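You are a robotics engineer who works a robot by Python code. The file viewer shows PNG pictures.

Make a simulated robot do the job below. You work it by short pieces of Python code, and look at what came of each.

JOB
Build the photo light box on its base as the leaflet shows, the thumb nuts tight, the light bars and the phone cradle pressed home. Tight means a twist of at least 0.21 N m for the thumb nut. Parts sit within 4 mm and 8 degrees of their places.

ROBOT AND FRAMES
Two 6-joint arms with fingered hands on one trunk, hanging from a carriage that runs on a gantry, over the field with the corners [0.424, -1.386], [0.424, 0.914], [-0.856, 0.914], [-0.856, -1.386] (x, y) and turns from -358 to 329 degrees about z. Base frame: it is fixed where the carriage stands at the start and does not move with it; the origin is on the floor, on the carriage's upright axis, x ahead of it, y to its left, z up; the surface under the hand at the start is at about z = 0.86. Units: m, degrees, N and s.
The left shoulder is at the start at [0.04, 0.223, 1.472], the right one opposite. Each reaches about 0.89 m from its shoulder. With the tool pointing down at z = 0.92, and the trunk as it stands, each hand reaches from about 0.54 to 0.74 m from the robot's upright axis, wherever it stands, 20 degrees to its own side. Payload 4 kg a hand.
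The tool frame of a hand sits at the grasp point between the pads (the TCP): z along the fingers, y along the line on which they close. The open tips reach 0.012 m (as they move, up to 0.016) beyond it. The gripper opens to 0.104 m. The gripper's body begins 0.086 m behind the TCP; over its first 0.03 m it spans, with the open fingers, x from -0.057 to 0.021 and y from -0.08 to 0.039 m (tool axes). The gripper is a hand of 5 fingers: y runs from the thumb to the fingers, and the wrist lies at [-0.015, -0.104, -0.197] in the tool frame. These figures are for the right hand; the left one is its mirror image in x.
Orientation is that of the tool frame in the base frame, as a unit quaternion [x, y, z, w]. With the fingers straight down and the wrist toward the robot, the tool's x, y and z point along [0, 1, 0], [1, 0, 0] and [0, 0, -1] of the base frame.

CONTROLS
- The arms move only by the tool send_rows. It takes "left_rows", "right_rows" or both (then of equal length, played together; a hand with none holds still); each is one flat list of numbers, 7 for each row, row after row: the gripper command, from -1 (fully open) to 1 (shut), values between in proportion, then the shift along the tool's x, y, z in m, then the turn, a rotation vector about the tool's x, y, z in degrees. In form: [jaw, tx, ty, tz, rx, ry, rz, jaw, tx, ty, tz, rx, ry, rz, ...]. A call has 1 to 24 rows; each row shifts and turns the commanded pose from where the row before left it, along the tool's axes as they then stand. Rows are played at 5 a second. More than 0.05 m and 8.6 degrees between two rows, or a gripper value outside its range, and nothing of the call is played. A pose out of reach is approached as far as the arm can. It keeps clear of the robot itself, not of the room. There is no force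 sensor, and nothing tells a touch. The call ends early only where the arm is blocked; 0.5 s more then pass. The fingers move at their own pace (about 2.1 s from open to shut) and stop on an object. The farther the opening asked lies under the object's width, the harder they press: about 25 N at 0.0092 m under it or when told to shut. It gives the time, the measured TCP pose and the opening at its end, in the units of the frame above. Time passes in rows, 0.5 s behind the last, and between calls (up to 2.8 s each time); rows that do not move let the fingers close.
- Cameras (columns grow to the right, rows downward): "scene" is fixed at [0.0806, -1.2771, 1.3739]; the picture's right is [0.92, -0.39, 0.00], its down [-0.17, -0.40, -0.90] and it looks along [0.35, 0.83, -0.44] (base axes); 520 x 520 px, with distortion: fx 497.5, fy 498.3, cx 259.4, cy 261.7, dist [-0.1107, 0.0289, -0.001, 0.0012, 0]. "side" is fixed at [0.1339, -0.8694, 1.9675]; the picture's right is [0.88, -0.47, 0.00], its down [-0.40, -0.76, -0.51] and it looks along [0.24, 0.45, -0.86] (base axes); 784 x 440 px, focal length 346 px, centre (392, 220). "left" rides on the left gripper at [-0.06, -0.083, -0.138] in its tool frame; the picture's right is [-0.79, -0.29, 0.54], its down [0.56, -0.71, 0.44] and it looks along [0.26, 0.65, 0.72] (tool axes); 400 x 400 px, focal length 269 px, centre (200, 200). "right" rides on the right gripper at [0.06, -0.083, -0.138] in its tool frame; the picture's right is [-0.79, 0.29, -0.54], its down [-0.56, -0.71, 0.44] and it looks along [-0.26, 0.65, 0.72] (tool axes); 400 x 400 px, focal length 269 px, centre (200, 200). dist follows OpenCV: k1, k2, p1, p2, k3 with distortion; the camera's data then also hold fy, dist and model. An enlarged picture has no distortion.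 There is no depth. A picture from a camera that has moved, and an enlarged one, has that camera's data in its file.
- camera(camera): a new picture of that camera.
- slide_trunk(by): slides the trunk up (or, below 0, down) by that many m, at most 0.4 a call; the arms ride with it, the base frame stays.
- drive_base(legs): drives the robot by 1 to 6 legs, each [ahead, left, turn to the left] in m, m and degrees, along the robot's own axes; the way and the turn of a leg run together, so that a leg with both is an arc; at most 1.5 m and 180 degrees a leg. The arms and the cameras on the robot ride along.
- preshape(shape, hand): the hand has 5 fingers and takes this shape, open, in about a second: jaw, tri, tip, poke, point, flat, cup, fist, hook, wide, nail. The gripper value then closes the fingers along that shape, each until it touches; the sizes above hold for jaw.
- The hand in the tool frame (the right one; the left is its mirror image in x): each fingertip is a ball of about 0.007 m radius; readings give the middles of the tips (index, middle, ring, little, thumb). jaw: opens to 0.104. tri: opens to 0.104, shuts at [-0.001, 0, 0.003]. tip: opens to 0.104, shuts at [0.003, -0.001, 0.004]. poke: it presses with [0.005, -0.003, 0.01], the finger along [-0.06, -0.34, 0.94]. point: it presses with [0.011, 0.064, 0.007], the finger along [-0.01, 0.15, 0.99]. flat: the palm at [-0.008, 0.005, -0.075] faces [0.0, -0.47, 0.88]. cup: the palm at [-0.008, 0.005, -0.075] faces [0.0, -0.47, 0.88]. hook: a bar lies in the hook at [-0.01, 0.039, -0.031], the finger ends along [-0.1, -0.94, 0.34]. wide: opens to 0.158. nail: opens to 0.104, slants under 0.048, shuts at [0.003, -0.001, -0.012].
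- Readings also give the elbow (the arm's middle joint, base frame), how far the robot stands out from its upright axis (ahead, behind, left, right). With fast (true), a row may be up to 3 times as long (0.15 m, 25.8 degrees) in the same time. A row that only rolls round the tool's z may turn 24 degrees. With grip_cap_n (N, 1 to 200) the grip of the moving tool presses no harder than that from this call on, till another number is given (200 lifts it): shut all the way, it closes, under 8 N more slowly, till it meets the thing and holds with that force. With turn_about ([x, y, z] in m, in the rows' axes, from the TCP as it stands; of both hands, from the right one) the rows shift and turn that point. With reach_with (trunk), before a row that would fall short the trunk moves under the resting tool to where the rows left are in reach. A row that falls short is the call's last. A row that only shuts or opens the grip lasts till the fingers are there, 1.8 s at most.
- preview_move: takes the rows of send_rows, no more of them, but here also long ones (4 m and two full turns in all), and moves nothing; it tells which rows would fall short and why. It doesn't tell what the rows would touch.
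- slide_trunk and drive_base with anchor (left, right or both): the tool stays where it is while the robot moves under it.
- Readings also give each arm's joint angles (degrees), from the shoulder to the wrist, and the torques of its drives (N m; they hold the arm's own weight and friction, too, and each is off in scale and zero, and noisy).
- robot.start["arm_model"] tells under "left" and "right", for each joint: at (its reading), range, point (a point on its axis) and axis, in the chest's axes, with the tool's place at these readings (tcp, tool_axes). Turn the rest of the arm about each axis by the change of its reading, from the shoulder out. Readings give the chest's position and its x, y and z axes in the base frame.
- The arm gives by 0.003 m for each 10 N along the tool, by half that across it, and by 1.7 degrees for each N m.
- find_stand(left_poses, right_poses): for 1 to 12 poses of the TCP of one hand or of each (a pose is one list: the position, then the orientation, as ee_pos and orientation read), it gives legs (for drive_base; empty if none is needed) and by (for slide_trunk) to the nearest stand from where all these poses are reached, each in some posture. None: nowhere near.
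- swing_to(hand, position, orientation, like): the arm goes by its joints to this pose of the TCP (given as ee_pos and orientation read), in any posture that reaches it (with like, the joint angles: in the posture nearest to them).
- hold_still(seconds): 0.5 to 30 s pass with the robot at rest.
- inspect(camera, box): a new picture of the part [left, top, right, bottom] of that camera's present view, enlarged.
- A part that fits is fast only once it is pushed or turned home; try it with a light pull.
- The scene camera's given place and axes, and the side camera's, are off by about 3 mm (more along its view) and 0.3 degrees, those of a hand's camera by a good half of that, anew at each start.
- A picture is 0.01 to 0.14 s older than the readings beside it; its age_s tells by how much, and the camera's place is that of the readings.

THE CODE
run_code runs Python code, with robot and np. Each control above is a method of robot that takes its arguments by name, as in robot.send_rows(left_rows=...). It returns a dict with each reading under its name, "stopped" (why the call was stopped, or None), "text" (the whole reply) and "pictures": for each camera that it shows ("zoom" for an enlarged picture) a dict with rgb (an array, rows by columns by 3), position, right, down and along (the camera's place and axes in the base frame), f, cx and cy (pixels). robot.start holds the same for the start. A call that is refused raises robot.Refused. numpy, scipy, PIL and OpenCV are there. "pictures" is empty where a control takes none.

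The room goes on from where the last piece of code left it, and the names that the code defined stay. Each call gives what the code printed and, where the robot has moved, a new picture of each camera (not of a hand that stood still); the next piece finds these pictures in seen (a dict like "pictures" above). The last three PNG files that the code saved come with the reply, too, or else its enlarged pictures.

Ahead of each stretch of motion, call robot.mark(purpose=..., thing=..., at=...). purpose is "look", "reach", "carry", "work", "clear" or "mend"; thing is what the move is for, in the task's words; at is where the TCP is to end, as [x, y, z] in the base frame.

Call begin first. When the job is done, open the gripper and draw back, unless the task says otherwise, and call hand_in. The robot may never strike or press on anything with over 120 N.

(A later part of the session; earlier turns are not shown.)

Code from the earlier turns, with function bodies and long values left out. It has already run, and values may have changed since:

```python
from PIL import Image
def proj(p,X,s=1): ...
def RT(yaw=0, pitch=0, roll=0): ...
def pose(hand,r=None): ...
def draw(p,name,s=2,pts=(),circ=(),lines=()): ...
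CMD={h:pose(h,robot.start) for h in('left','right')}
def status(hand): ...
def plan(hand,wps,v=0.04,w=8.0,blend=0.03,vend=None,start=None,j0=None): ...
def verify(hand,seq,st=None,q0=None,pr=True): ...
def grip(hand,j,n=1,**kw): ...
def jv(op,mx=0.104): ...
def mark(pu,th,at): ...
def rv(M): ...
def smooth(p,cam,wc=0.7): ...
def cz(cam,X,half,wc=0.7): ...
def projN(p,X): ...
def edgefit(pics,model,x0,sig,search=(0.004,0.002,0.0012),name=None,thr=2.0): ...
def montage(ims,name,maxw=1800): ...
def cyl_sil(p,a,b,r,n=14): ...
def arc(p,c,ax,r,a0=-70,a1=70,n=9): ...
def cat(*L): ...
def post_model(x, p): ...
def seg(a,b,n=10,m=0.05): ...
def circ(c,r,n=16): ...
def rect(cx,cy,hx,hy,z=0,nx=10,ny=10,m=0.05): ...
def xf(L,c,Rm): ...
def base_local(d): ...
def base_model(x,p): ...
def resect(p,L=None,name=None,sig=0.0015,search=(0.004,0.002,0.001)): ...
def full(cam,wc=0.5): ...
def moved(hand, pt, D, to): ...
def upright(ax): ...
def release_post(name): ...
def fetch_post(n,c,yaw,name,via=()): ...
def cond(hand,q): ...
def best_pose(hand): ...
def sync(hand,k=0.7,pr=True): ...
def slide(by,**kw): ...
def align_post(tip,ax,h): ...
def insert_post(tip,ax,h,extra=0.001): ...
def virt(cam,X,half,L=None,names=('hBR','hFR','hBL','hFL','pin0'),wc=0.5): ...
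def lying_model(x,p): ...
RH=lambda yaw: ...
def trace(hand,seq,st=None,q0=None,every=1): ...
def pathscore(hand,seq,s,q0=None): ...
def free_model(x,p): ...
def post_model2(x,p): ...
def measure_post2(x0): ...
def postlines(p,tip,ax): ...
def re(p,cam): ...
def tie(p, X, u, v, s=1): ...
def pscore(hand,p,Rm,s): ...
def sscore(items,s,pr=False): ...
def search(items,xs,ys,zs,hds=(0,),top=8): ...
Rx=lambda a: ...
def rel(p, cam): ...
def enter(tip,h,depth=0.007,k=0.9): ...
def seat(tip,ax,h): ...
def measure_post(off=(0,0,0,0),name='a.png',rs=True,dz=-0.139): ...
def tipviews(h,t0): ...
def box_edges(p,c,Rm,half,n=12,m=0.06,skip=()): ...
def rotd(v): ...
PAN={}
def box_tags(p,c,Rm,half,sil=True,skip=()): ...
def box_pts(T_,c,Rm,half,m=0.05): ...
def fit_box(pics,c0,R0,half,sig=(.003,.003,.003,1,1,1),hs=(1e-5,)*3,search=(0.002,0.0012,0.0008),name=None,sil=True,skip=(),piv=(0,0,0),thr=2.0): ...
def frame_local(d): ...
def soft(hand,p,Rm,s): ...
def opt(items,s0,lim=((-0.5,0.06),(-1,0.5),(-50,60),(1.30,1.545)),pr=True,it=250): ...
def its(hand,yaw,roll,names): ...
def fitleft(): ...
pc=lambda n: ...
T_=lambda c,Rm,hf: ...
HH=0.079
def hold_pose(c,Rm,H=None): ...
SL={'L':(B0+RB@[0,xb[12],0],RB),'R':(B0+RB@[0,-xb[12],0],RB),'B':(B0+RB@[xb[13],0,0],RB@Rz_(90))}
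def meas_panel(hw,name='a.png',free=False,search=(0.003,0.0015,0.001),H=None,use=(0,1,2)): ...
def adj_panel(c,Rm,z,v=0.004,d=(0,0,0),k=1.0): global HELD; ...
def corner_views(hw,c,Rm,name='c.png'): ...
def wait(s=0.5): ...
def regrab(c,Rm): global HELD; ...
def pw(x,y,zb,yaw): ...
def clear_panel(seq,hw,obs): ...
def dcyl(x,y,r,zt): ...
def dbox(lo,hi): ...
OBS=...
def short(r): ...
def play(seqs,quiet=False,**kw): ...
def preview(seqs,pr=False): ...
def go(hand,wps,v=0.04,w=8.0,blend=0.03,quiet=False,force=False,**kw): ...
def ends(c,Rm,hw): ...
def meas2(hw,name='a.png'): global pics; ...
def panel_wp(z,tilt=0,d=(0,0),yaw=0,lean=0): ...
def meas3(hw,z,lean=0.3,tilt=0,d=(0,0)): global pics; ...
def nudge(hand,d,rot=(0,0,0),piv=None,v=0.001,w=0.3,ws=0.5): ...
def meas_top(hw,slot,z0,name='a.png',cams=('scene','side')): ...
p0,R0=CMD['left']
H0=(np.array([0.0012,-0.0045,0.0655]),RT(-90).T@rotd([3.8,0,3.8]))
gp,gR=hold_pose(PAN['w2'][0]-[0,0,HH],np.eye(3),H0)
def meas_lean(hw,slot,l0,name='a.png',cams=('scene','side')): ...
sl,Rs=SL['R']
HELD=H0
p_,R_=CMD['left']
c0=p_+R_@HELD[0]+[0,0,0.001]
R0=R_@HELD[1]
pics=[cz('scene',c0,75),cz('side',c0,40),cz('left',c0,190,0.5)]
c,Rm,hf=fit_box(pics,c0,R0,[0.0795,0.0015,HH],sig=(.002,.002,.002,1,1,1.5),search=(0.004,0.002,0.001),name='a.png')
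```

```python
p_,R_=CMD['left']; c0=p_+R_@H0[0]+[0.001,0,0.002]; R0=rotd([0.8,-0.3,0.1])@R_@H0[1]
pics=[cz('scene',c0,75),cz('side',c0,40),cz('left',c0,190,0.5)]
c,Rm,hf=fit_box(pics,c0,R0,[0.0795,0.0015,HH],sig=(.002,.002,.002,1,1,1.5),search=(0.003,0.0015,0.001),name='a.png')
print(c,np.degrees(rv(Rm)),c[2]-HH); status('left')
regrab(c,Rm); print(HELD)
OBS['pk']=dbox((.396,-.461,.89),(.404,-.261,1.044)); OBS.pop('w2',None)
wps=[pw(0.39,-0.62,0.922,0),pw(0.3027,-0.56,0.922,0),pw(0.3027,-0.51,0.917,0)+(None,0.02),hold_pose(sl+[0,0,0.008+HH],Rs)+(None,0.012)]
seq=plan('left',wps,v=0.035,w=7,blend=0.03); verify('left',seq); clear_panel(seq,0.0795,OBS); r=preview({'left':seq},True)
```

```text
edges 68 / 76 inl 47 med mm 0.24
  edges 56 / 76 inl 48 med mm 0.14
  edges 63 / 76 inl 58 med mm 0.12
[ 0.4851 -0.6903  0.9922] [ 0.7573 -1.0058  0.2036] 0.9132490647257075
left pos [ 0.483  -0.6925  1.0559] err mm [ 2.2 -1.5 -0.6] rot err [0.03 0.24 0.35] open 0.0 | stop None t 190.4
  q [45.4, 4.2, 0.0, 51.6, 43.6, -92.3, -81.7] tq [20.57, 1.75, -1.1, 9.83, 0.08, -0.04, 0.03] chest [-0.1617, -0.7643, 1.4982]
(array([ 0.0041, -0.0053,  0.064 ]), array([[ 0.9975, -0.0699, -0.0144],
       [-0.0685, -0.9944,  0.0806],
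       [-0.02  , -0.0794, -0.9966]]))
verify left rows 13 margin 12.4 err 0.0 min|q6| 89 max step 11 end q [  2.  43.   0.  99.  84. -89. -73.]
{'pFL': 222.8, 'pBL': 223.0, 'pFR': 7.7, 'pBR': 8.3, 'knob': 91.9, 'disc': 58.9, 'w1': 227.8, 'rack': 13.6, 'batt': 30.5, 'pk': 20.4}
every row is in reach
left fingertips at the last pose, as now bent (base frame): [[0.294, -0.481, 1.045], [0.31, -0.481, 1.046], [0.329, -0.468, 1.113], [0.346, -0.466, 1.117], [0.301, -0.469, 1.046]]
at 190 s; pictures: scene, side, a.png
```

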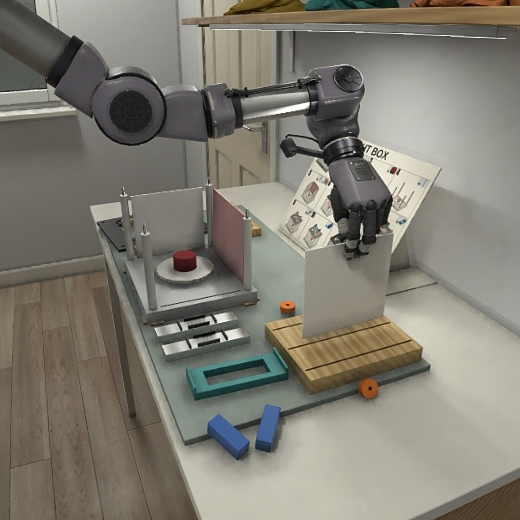

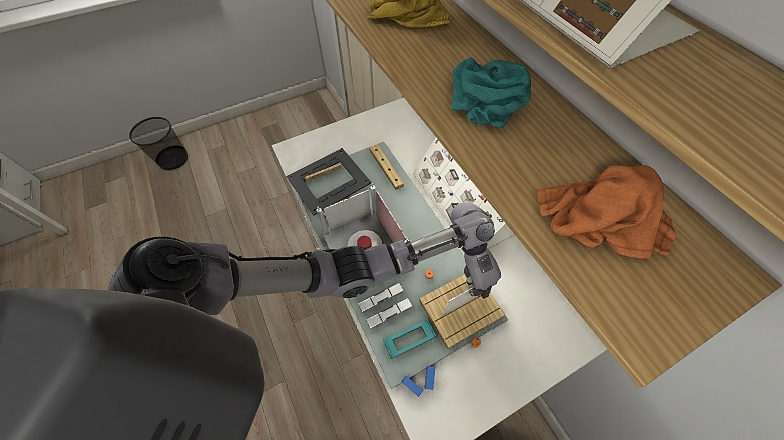

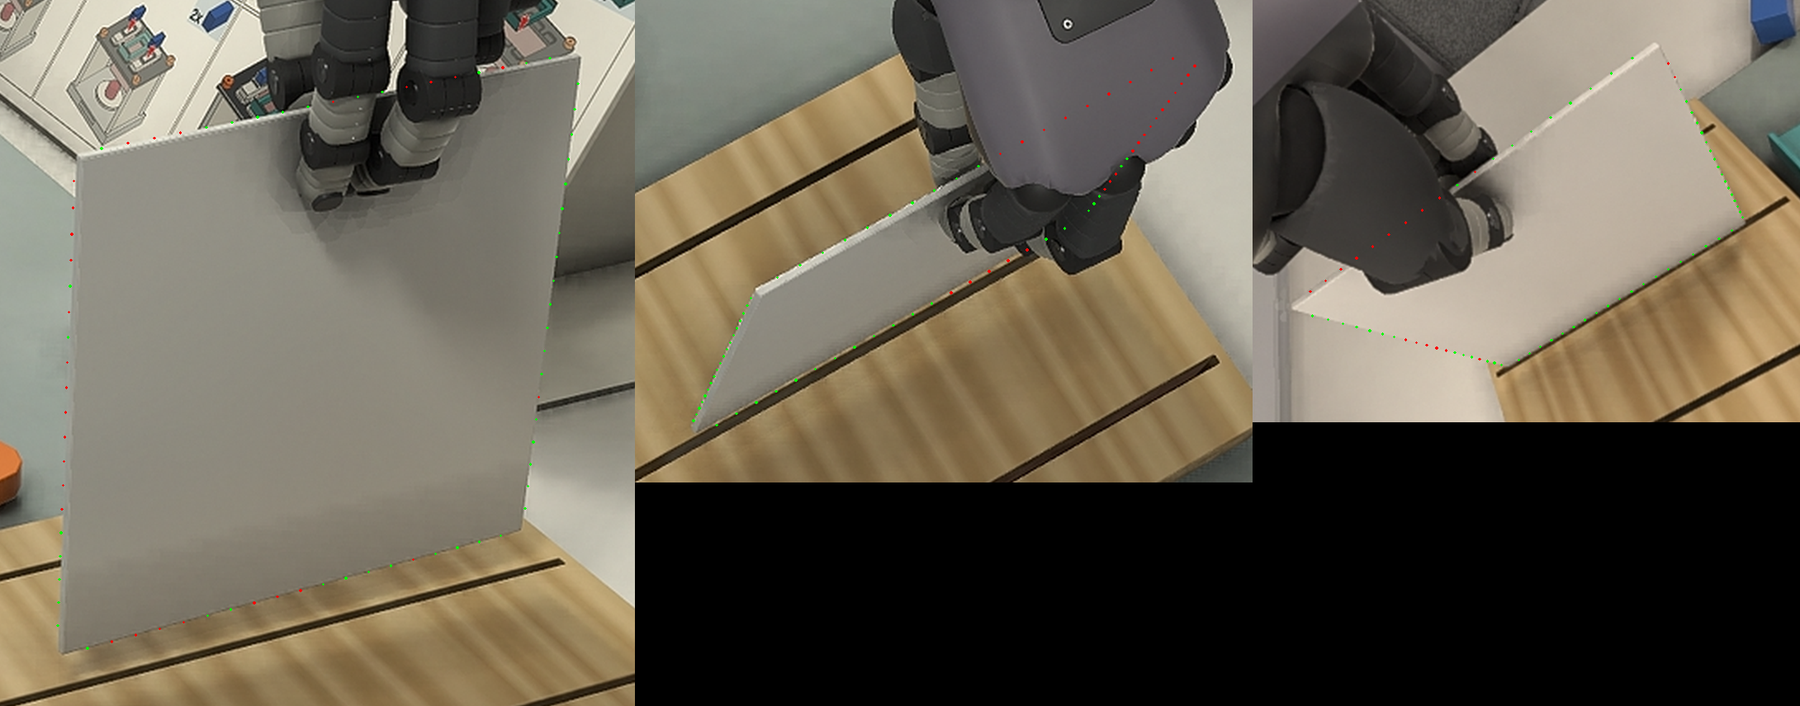

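```python
HELD=(HELD[0]+[-0.001,0,0],HELD[1])
wps=[pw(0.39,-0.62,0.922,0),pw(0.3027,-0.56,0.922,0),pw(0.3027,-0.51,0.917,0)+(None,0.02),hold_pose(sl+[0,0,0.007+HH],Rs)+(None,0.012)]
go('left',wps,v=0.035,w=7,blend=0.03); wait(0.6)
def meas4(hw):
    global pics
    p_,R_=CMD['left']; c00=p_+R_@HELD[0]; R00=R_@HELD[1]
    f=cz('left',c00,190,0.5); f2=cz('left',c00-[0,0,HH],130,0.5)
    for k in('position','right','down','along'): f2[k]=f[k]
    pics=[cz('scene',c00,65),cz('side',c00,38),f,f2]; out=[]
    for use,nm in(([0,1],'a.png'),([2,3],None)):
        cc,RR,hf=fit_box([pics[i] for i in use],c00,R00,[hw,0.0015,HH],sig=(.002,.002,.002,1,1,1),search=(0.003,0.0015,0.001,0.0007),name=nm); ends(cc,RR,hw); out+=[cc,RR]
    return out
o=meas4(0.0795); corner_views(0.0795,None,None)
```

```text
verify left rows 13 margin 12.4 err 0.0 min|q6| 89 max step 11 end q [  3.  43.   0.  99.  84. -89. -74.]
left pos [ 0.3004 -0.4783  1.0468] err mm [-0.2 -2.4 -0.8] rot err [-0.1   0.28  0.12] open 0.0 | stop None t 193.5
  q [2.7, 42.7, 0.0, 98.8, 84.0, -89.1, -73.4] tq [9.87, 9.48, -0.85, 7.33, 0.02, -0.1, 0.12] chest [-0.1616, -0.7643, 1.4982]
  edges 76 / 76 inl 70 med mm 0.17
  edges 74 / 76 inl 70 med mm 0.12
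ends along/across/up mm [[-83.8, 0.3, 8.9], [75.1, 1.8, 4.1]] rot [1.67 1.72 0.54]
  edges 71 / 76 inl 67 med mm 0.1
  edges 61 / 76 inl 58 med mm 0.11
ends along/across/up mm [[-83.0, 4.0, 13.6], [75.9, 2.0, 9.0]] rot [ 0.3   1.67 -0.74]
at 194 s; pictures: scene, left, side, a.png, c.png
```

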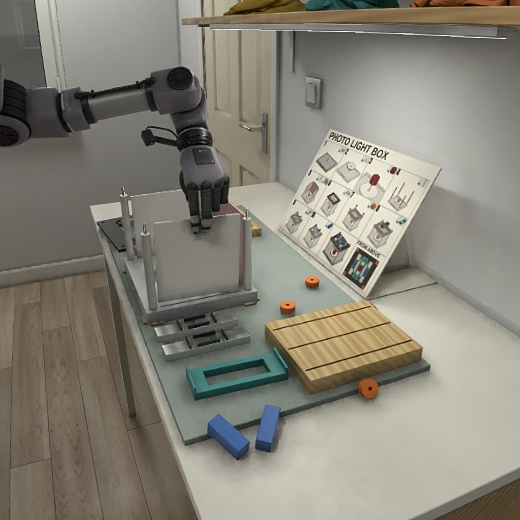

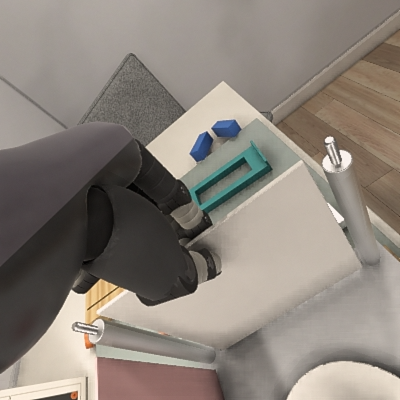

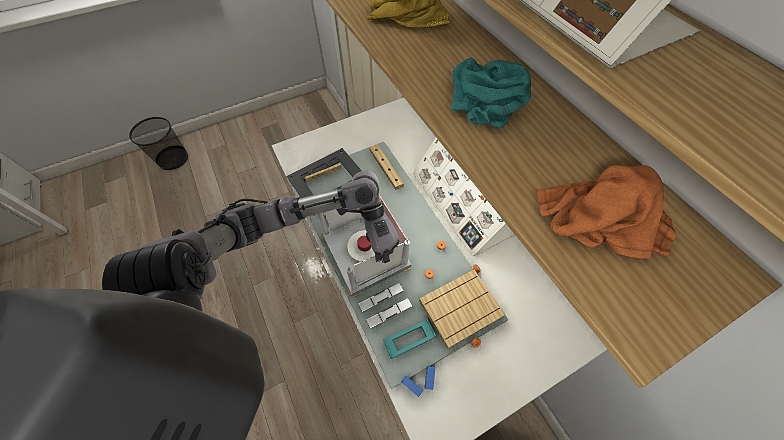

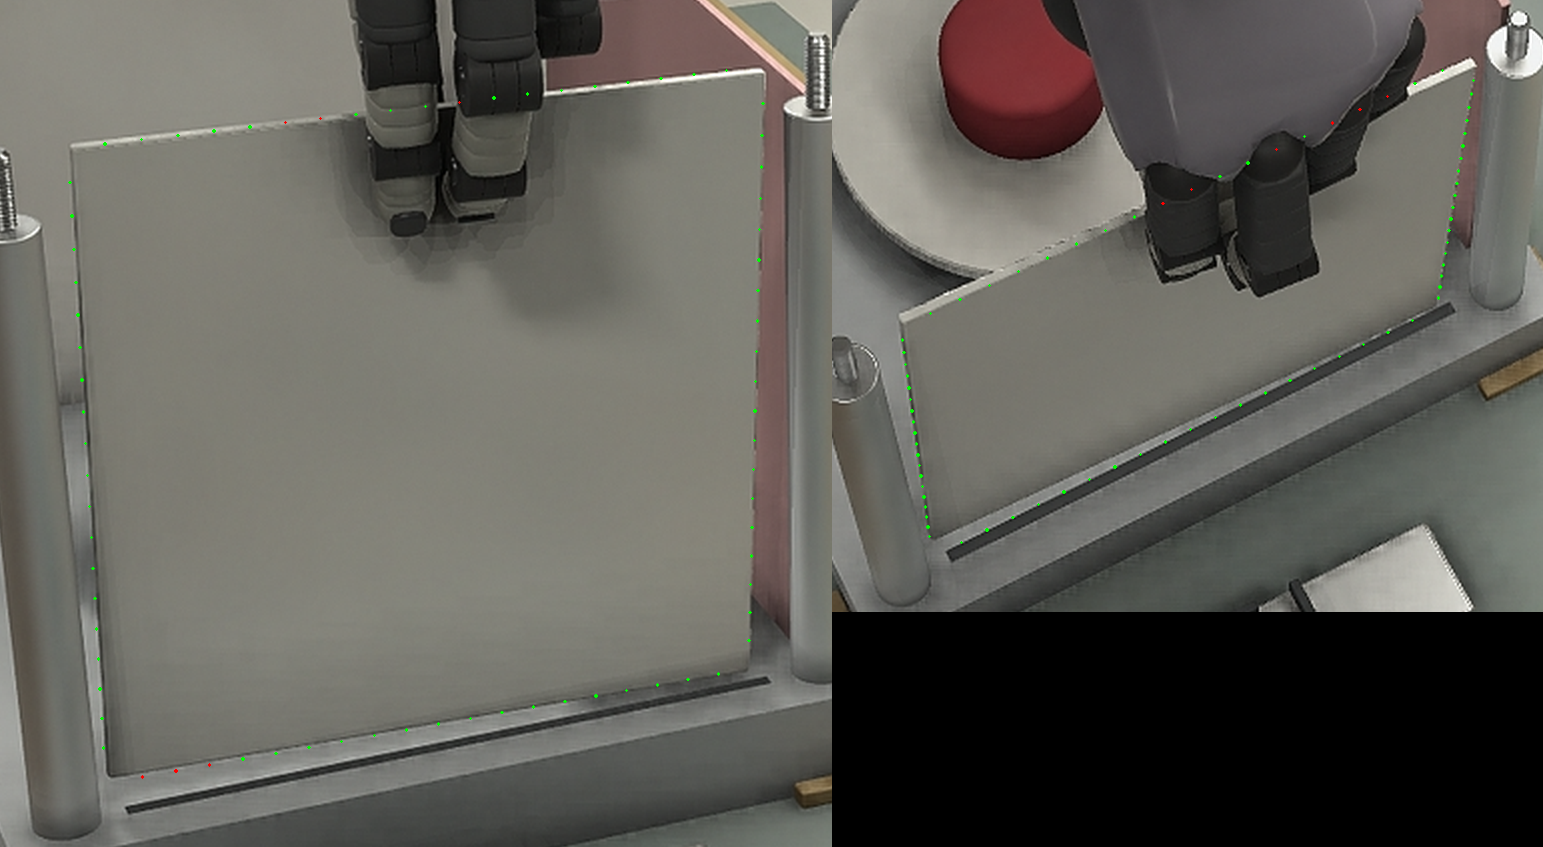

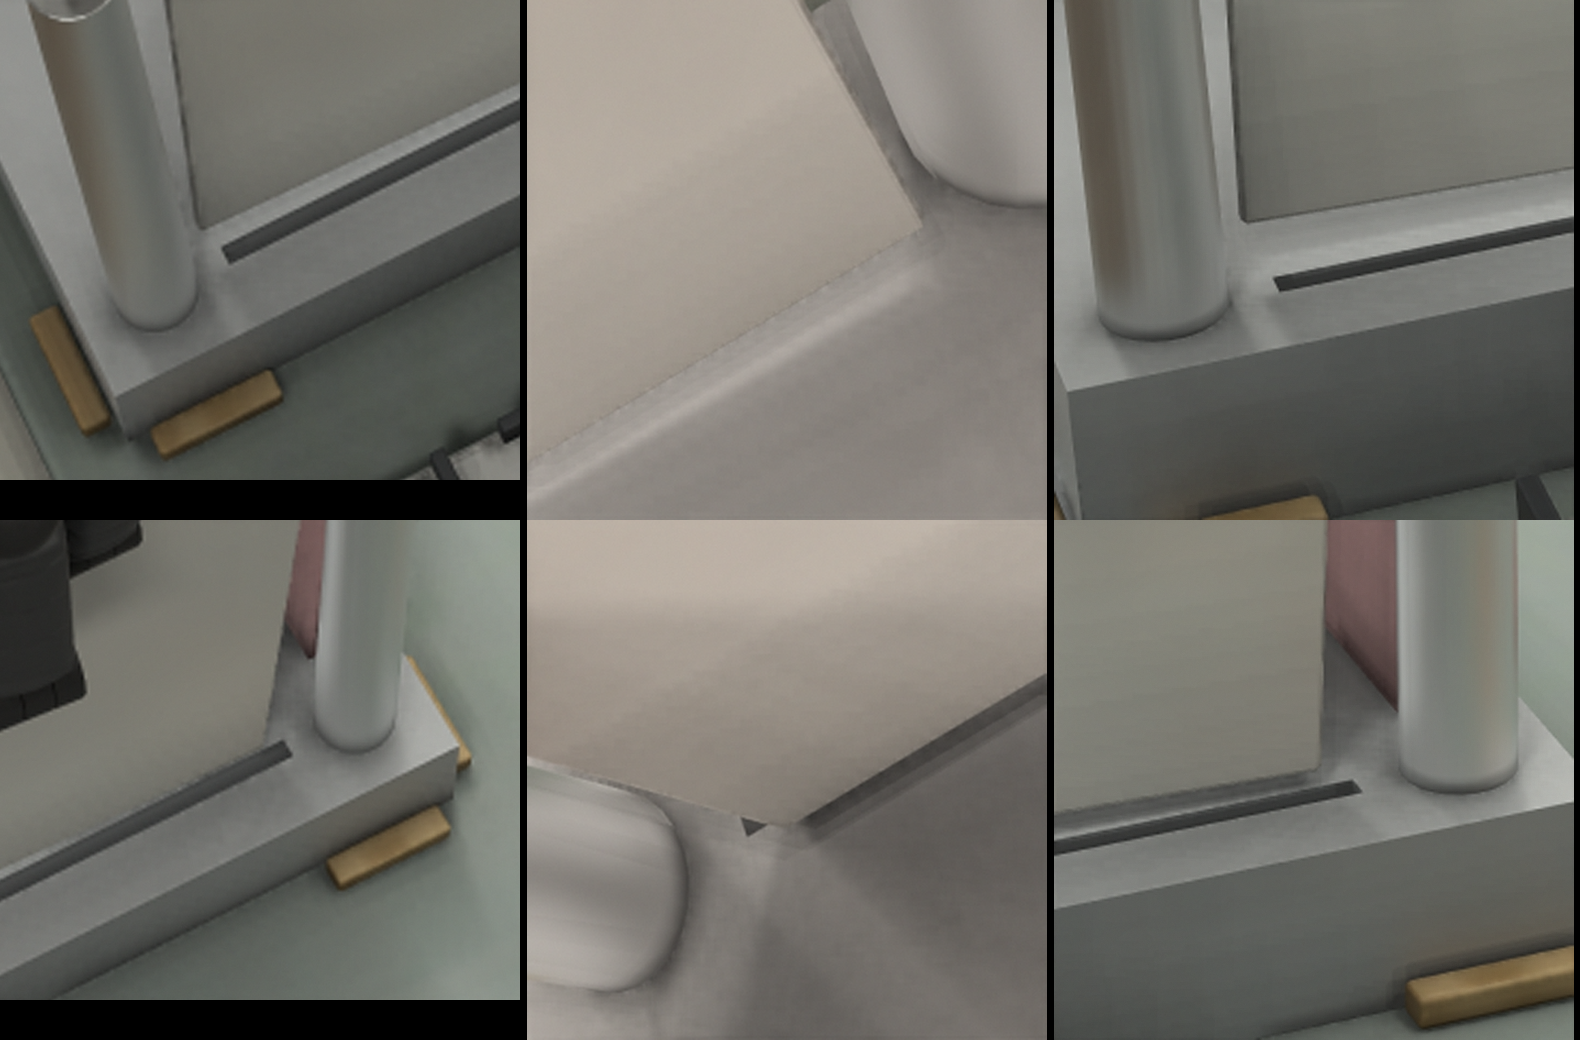

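```python
CV={}
def corner_views(hw,c=None,Rm=None,name='c.png'):
    W=Image.new('RGB',(1580,1040))
    for i,(cam,half,s) in enumerate((('side',6,1.1),('left',16,1.3),('scene',10,1.0))):
        for j,a in enumerate((-1,1)):
            X=sl+Rs@[a*(hw-0.003),0,0.002]; p=cz(cam,X,half,0.5)
            im=draw(p,None,s); ox=oy=0
            if cam=='side': ox,oy=im.width//2-260,im.height//2-240; im=im.crop((ox,oy,ox+520,oy+480))
            W.paste(im,(i*527,j*520)); CV[cam,a]=(p,s,X)
    W.save(name)
def jac(p,s,X): return np.array([(np.array(proj(p,X+e*1e-3,s))-np.array(proj(p,X,s))) for e in Rs.T]).T
def cvd(a,**kw):
    A=[];b=[]
    for cam,(pp,ps) in kw.items():
        p,s,X=CV[cam,a]; A.append(jac(p,s,X)); b+=list(np.array(pp,float)-ps)
    A=np.vstack(A); x=np.linalg.lstsq(A,np.array(b),rcond=None)[0]; print('end',a,'panel corner - slot corner (along,across,up) mm',np.round(x,2),'res px',np.round(A@x-b,1)); return x
corner_views(0.0795)
```

```text
at 194 s; pictures: c.png
```

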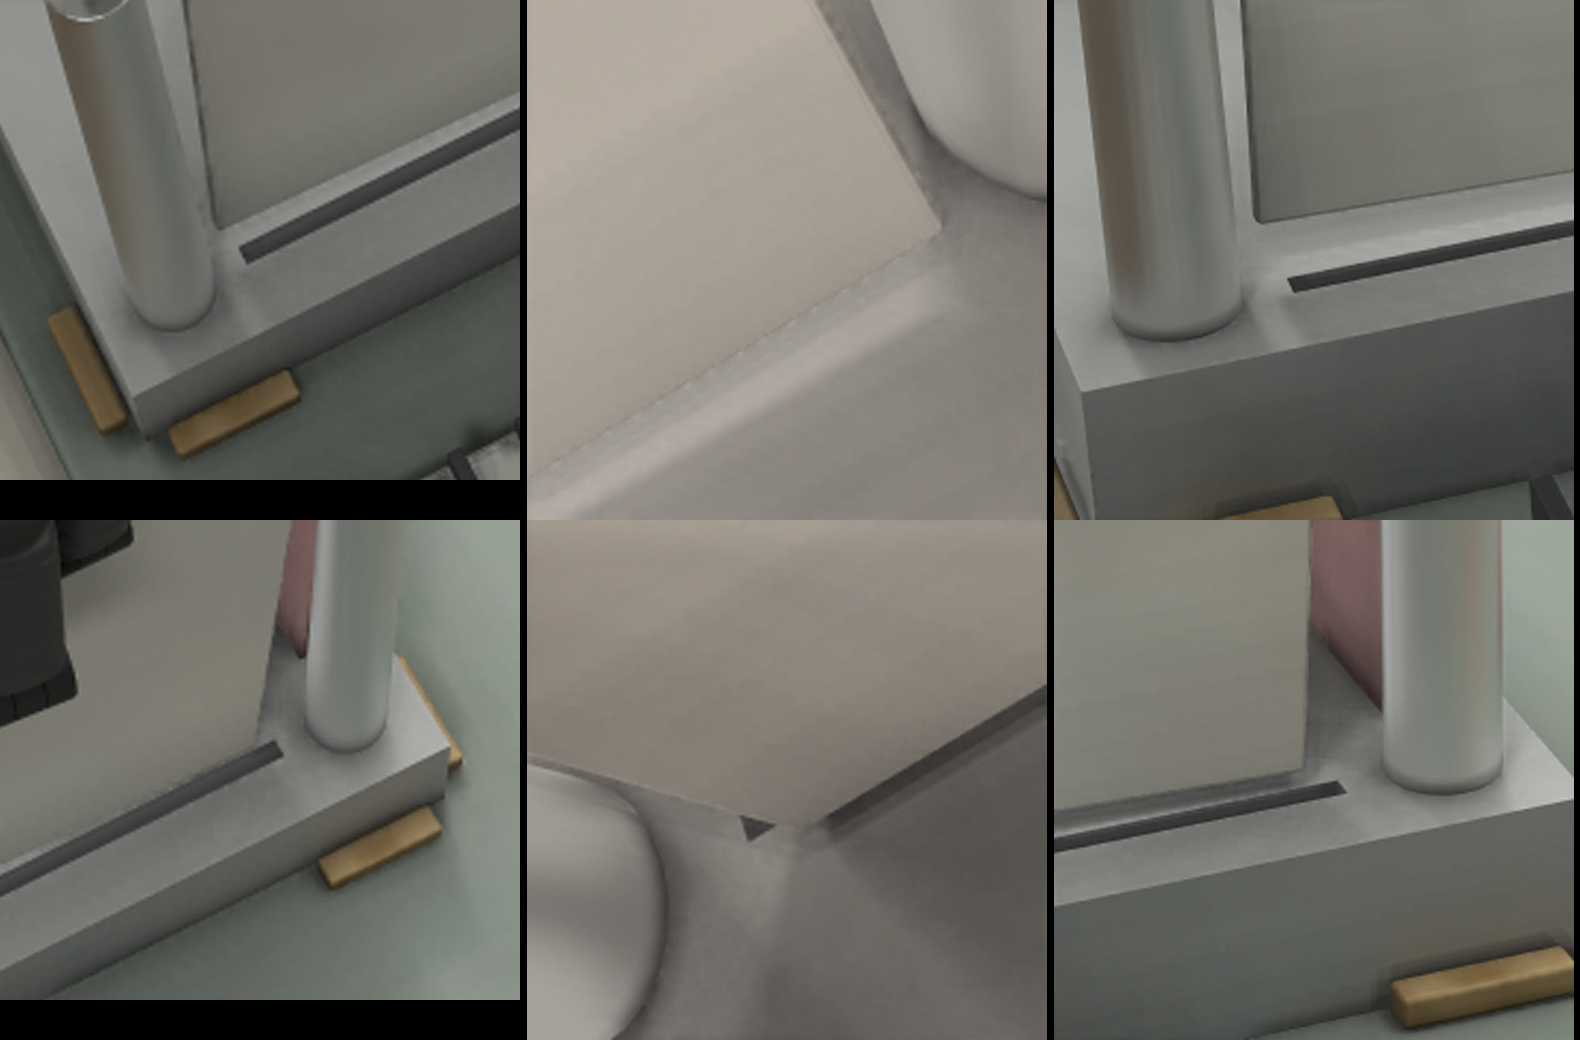

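```python
d0=cvd(-1,side=((220,230),(246,264)),scene=((1261,224),(1294,293)))
d1=cvd(1,side=((257,744),(283,756)),scene=((1303,770),(1347,793)))
d2=cvd(1,left=((812,827),(750,842)),side=((257,744),(283,756)),scene=((1303,770),(1347,793)))
for k,(p,s,X) in CV.items(): print(k,np.round(jac(p,s,X),1).tolist())
```

```text
end -1 panel corner - slot corner (along,across,up) mm [-2.2   5.44  7.5 ] res px [-0.6  0.2  0.4 -0.1]
end 1 panel corner - slot corner (along,across,up) mm [-4.42  3.7   2.58] res px [-3.4  0.8  2.4 -0.3]
end 1 panel corner - slot corner (along,across,up) mm [-5.71  2.34  3.29] res px [-4.2  2.5 -5.8  8.  -3.2  1.4]
('side', -1) [[4.9, -2.3, -0.4], [-2.4, -4.6, -1.9]]
('side', 1) [[4.6, -2.5, 0.1], [-2.3, -4.3, -2.1]]
('left', -1) [[-15.4, 12.2, -3.0], [9.4, 14.0, -5.7]]
('left', 1) [[-12.2, 5.5, -7.6], [7.4, 15.7, -2.1]]
('scene', -1) [[7.9, -1.9, -0.7], [-1.6, -3.8, -6.9]]
('scene', 1) [[7.1, -2.7, -0.1], [-1.4, -3.4, -6.6]]
at 194 s; pictures: none, as the robot has not moved
```

```python
Rp=Rs@rotd([0.8,1.68,-0.75]); regrab(sl+Rs@[-0.0036,0.0036,0.0054]+Rp@[0,0,HH],Rp)
go('left',[panel_wp(0.0045,0,lean=0.4,d=(0,0.0003)),panel_wp(0.0025,0,lean=0.4)],v=0.002,w=0.8,blend=0.001,quiet=True); wait(0.5)
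corner_views(0.0795)
```

```text
at 196 s; pictures: scene, side, c.png
```

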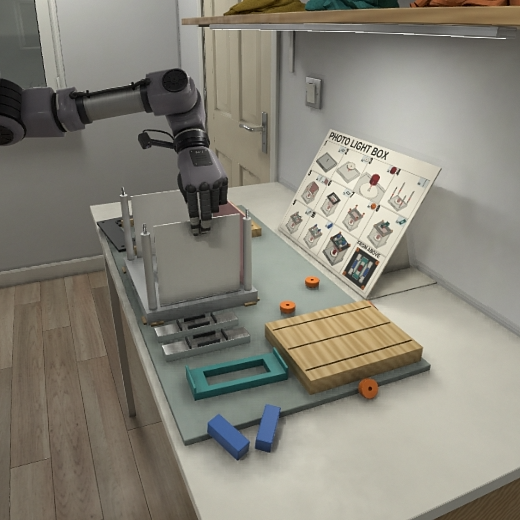

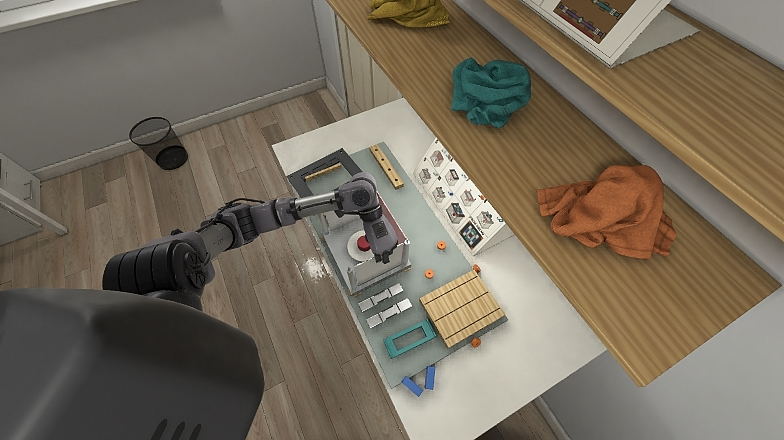

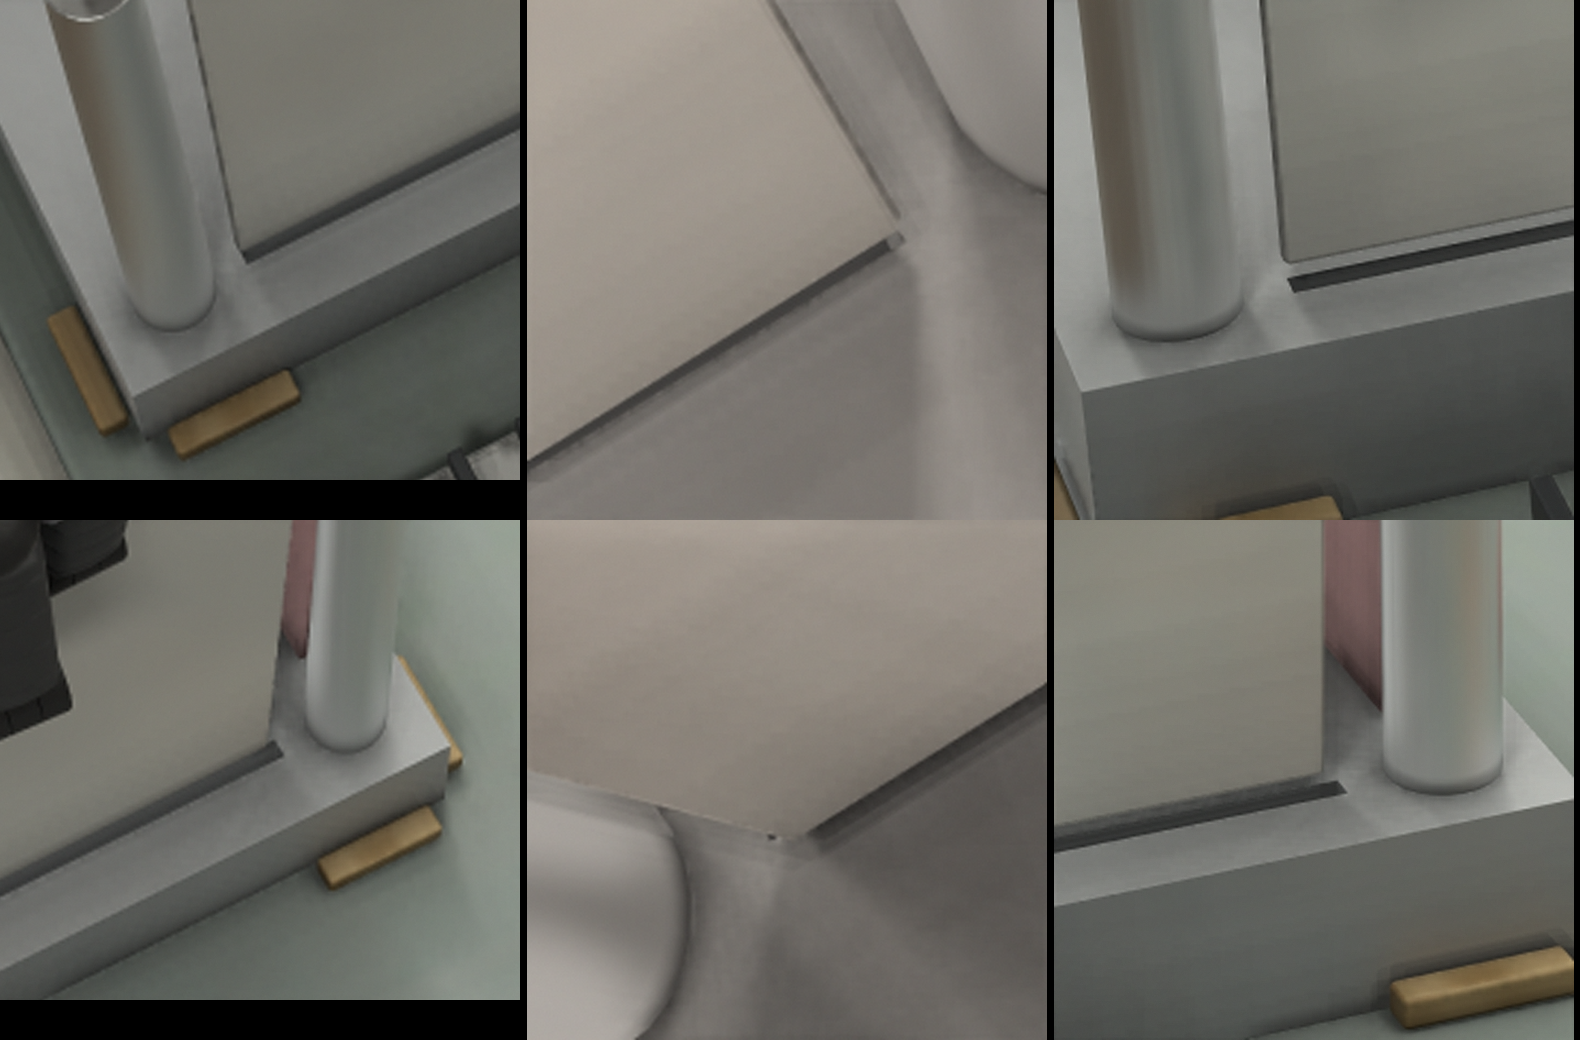

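```python
def cvd(a,**kw):
    A=[];b=[]
    for cam,(pp,ps) in kw.items():
        p,s,X=CV[cam,a]; J=jac(p,s,X); sg=np.sign((Rs.T@(p['position']-sl))[1]); A.append(J); b+=list(np.array(pp,float)-ps+J@[a*1.3,sg*0.4,0])
    A=np.vstack(A); x=np.linalg.lstsq(A,np.array(b),rcond=None)[0]; print('end',a,'offset (along,across,up) mm',np.round(x,2),'res px',np.round(A@x-b,1)); return x
d0=cvd(-1,side=((244,253),(246,264)),scene=((1290,263),(1294,293)),left=((904,227),(906,241)))
d1=cvd(1,side=((269,744),(283,756)),scene=((1323,773),(1347,793)),left=((800,839),(771,841)))
```

```text
end -1 offset (along,across,up) mm [-1.42  0.91  3.48] res px [-3.2 -1.3 -1.7  1.1 -1.5  0.4]
end 1 offset (along,across,up) mm [-1.5   1.93  2.11] res px [-4.5  3.9 -2.4  2.1 -3.2  1.5]
at 196 s; pictures: none, as the robot has not moved
```

```python
nudge('left',[0.0014,-0.0011,-0.0010],(0,-0.15,-0.35),sl)
corner_views(0.0795)
```

```text
at 197 s; pictures: scene, side, c.png
```

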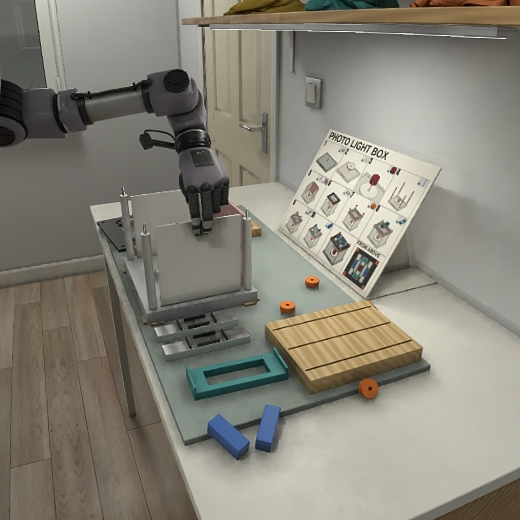

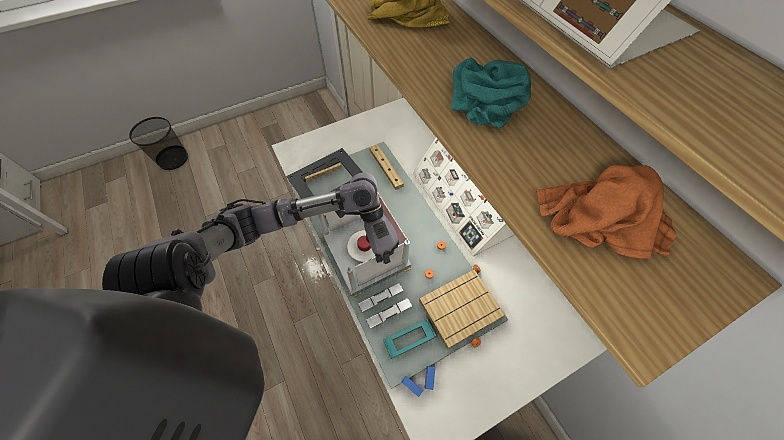

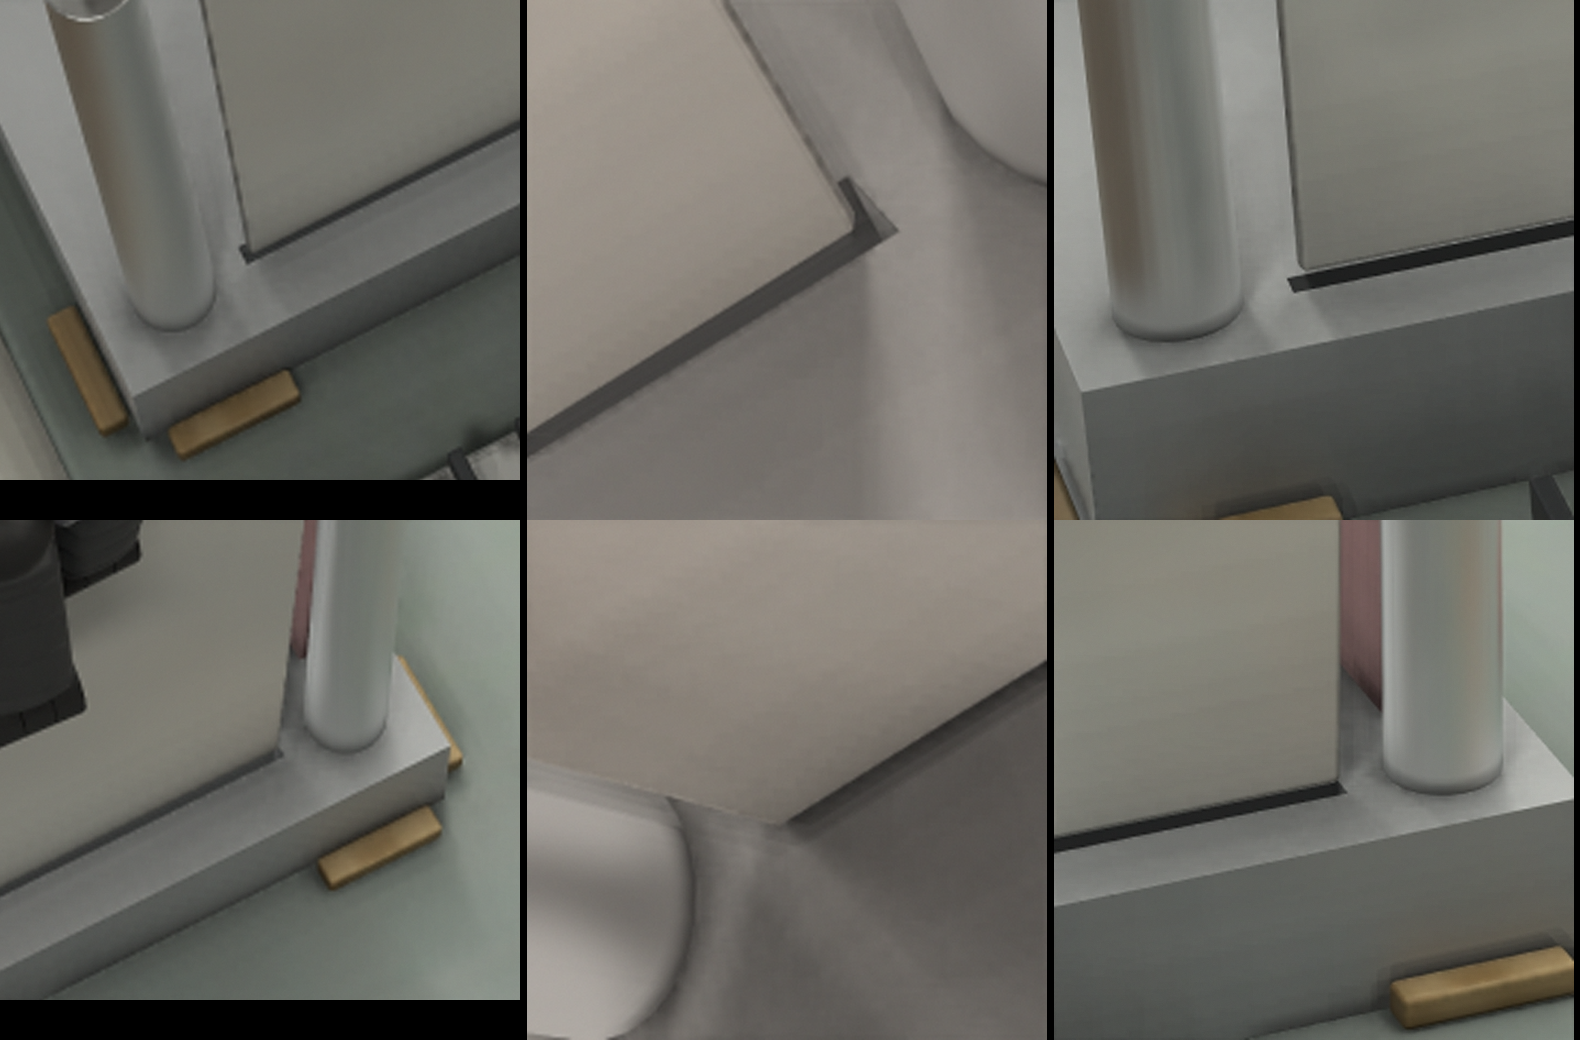

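```python
d0=cvd(-1,side=((252,253),(246,264)),scene=((1306,269),(1294,293)),left=((857,228),(899,231)))
d1=cvd(1,side=((279,751),(283,756)),scene=((1338,782),(1347,793)))
ims=[]
for cam,half in(('left',70),('side',22),('scene',45)):
    p=cz(cam,sl,half,0.5); ims.append(draw(p,None,1.6 if cam!='side' else 1.2))
montage(ims,'a.png',2400)
```

```text
end -1 offset (along,across,up) mm [0.49 0.07 2.75] res px [ 0.5 -0.7 -0.5  0.3 -0.1 -0.1]
end 1 offset (along,across,up) mm [0.51 0.4  1.44] res px [-1.5  0.3  1.  -0.2]
at 197 s; pictures: none, as the robot has not moved
```

```python
p0,R0=CMD['left']
go('left',[(p0+[-0.0002,-0.00025,-0.0032],R0,None,0.0008),(p0+[-0.0002,-0.00025,-0.0056],R0,None,0.001)],quiet=True)
corner_views(0.0795); status('left')
```

```text
left pos [ 0.303  -0.4808  1.0415] err mm [ 2.2 -1.   3.4] rot err [ 0.   -0.03  0.27] open 0.0 | stop None t 199.1
  q [1.2, 42.5, 0.0, 99.7, 83.3, -86.3, -74.5] tq [7.08, 8.86, -0.75, 4.41, -0.69, 0.22, -0.06] chest [-0.1616, -0.7641, 1.4983]
at 199 s; pictures: scene, side, c.png
```

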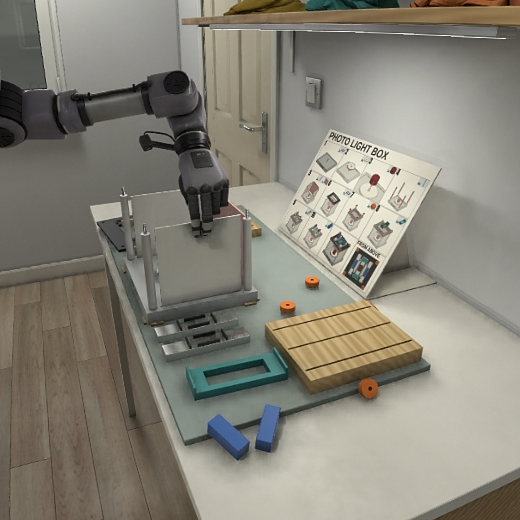

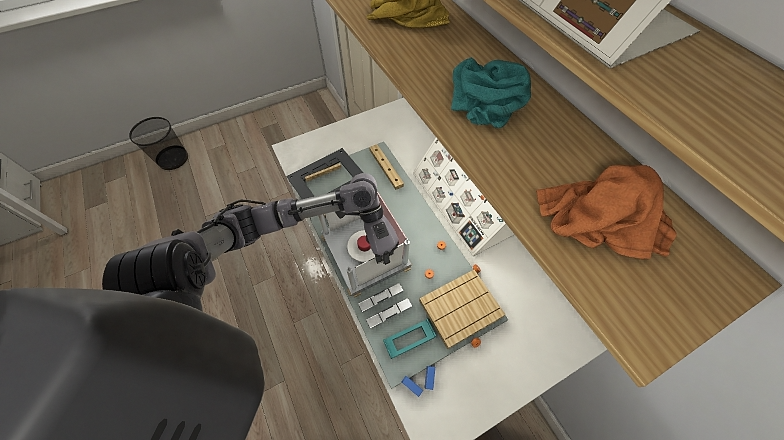

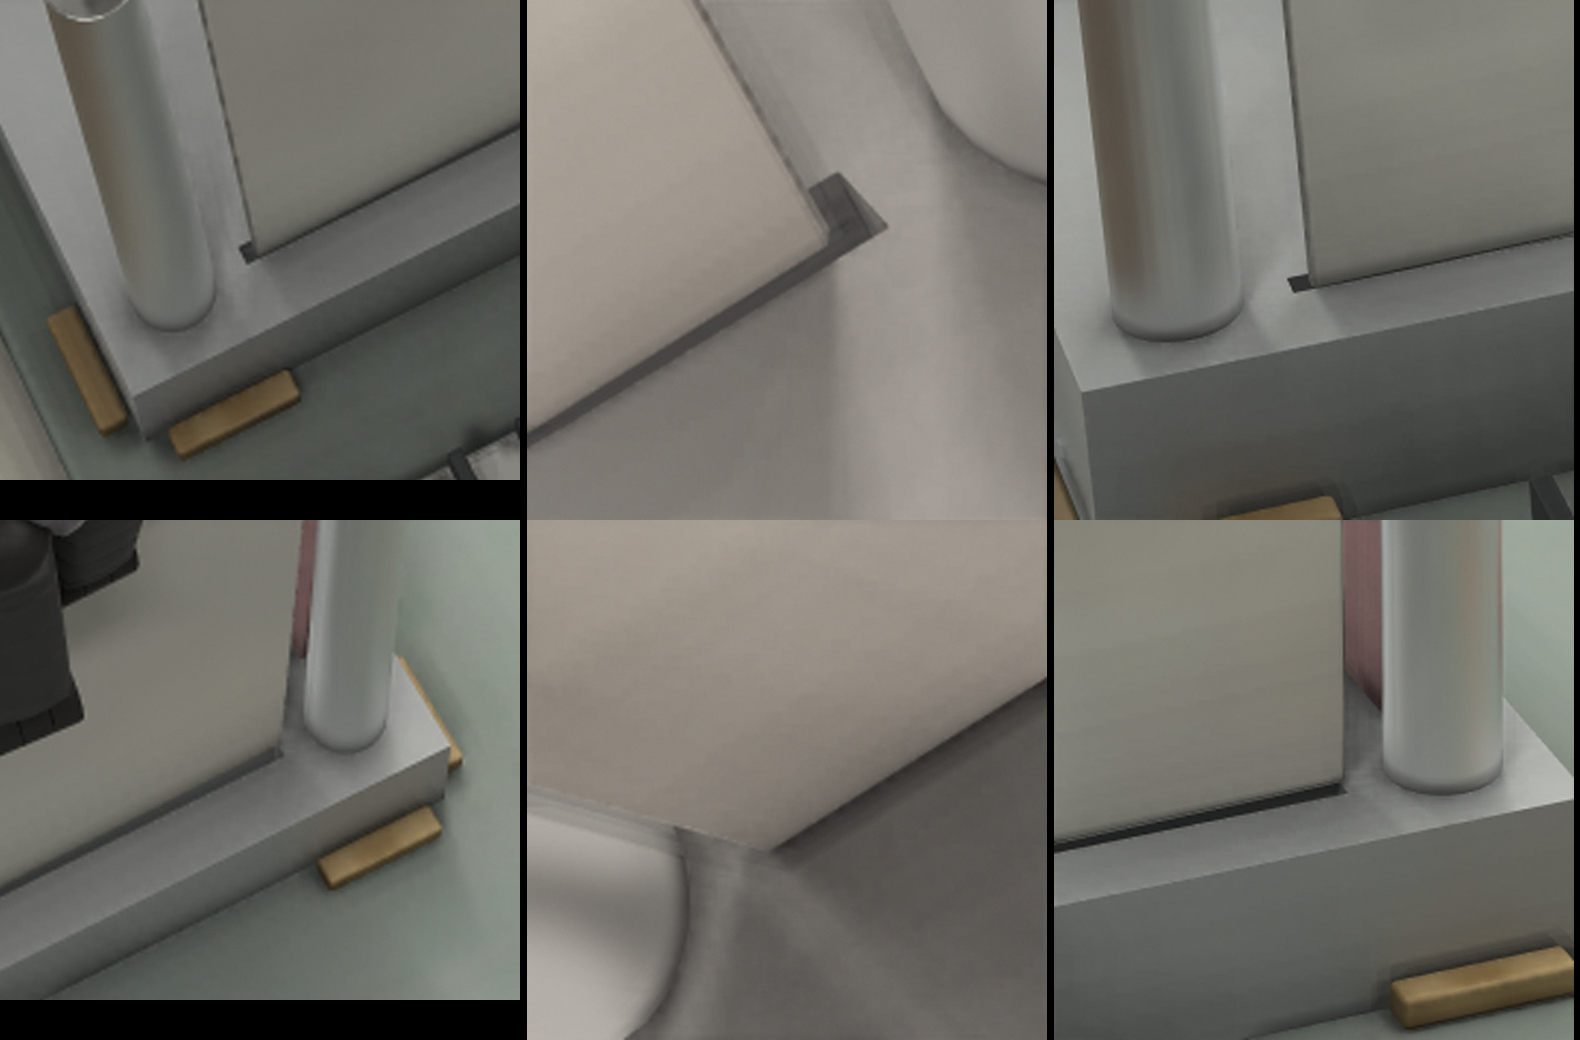

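```python
p0,R0=CMD['left']; D=rotd([0,0,-0.5]); 
go('left',[(p0+[0,0,0.0042],R0,None,0.002),(sl+D@(p0-sl)+[-0.0009,-0.0002,0.0047],D@R0,None,0.001)],w=0.3,blend=0.0005,quiet=True); wait(0.5)
corner_views(0.0795); status('left')
```

```text
left pos [ 0.3001 -0.4798  1.0431] err mm [0.3 0.2 0.3] rot err [ 0.12 -0.06  0.31] open 0.0 | stop None t 200.6
  q [1.1, 42.9, 0.0, 100.0, 83.7, -86.5, -74.6] tq [9.31, 9.75, -0.92, 7.07, 0.02, 0.11, 0.03] chest [-0.1617, -0.7643, 1.4982]
at 201 s; pictures: scene, side, c.png
```

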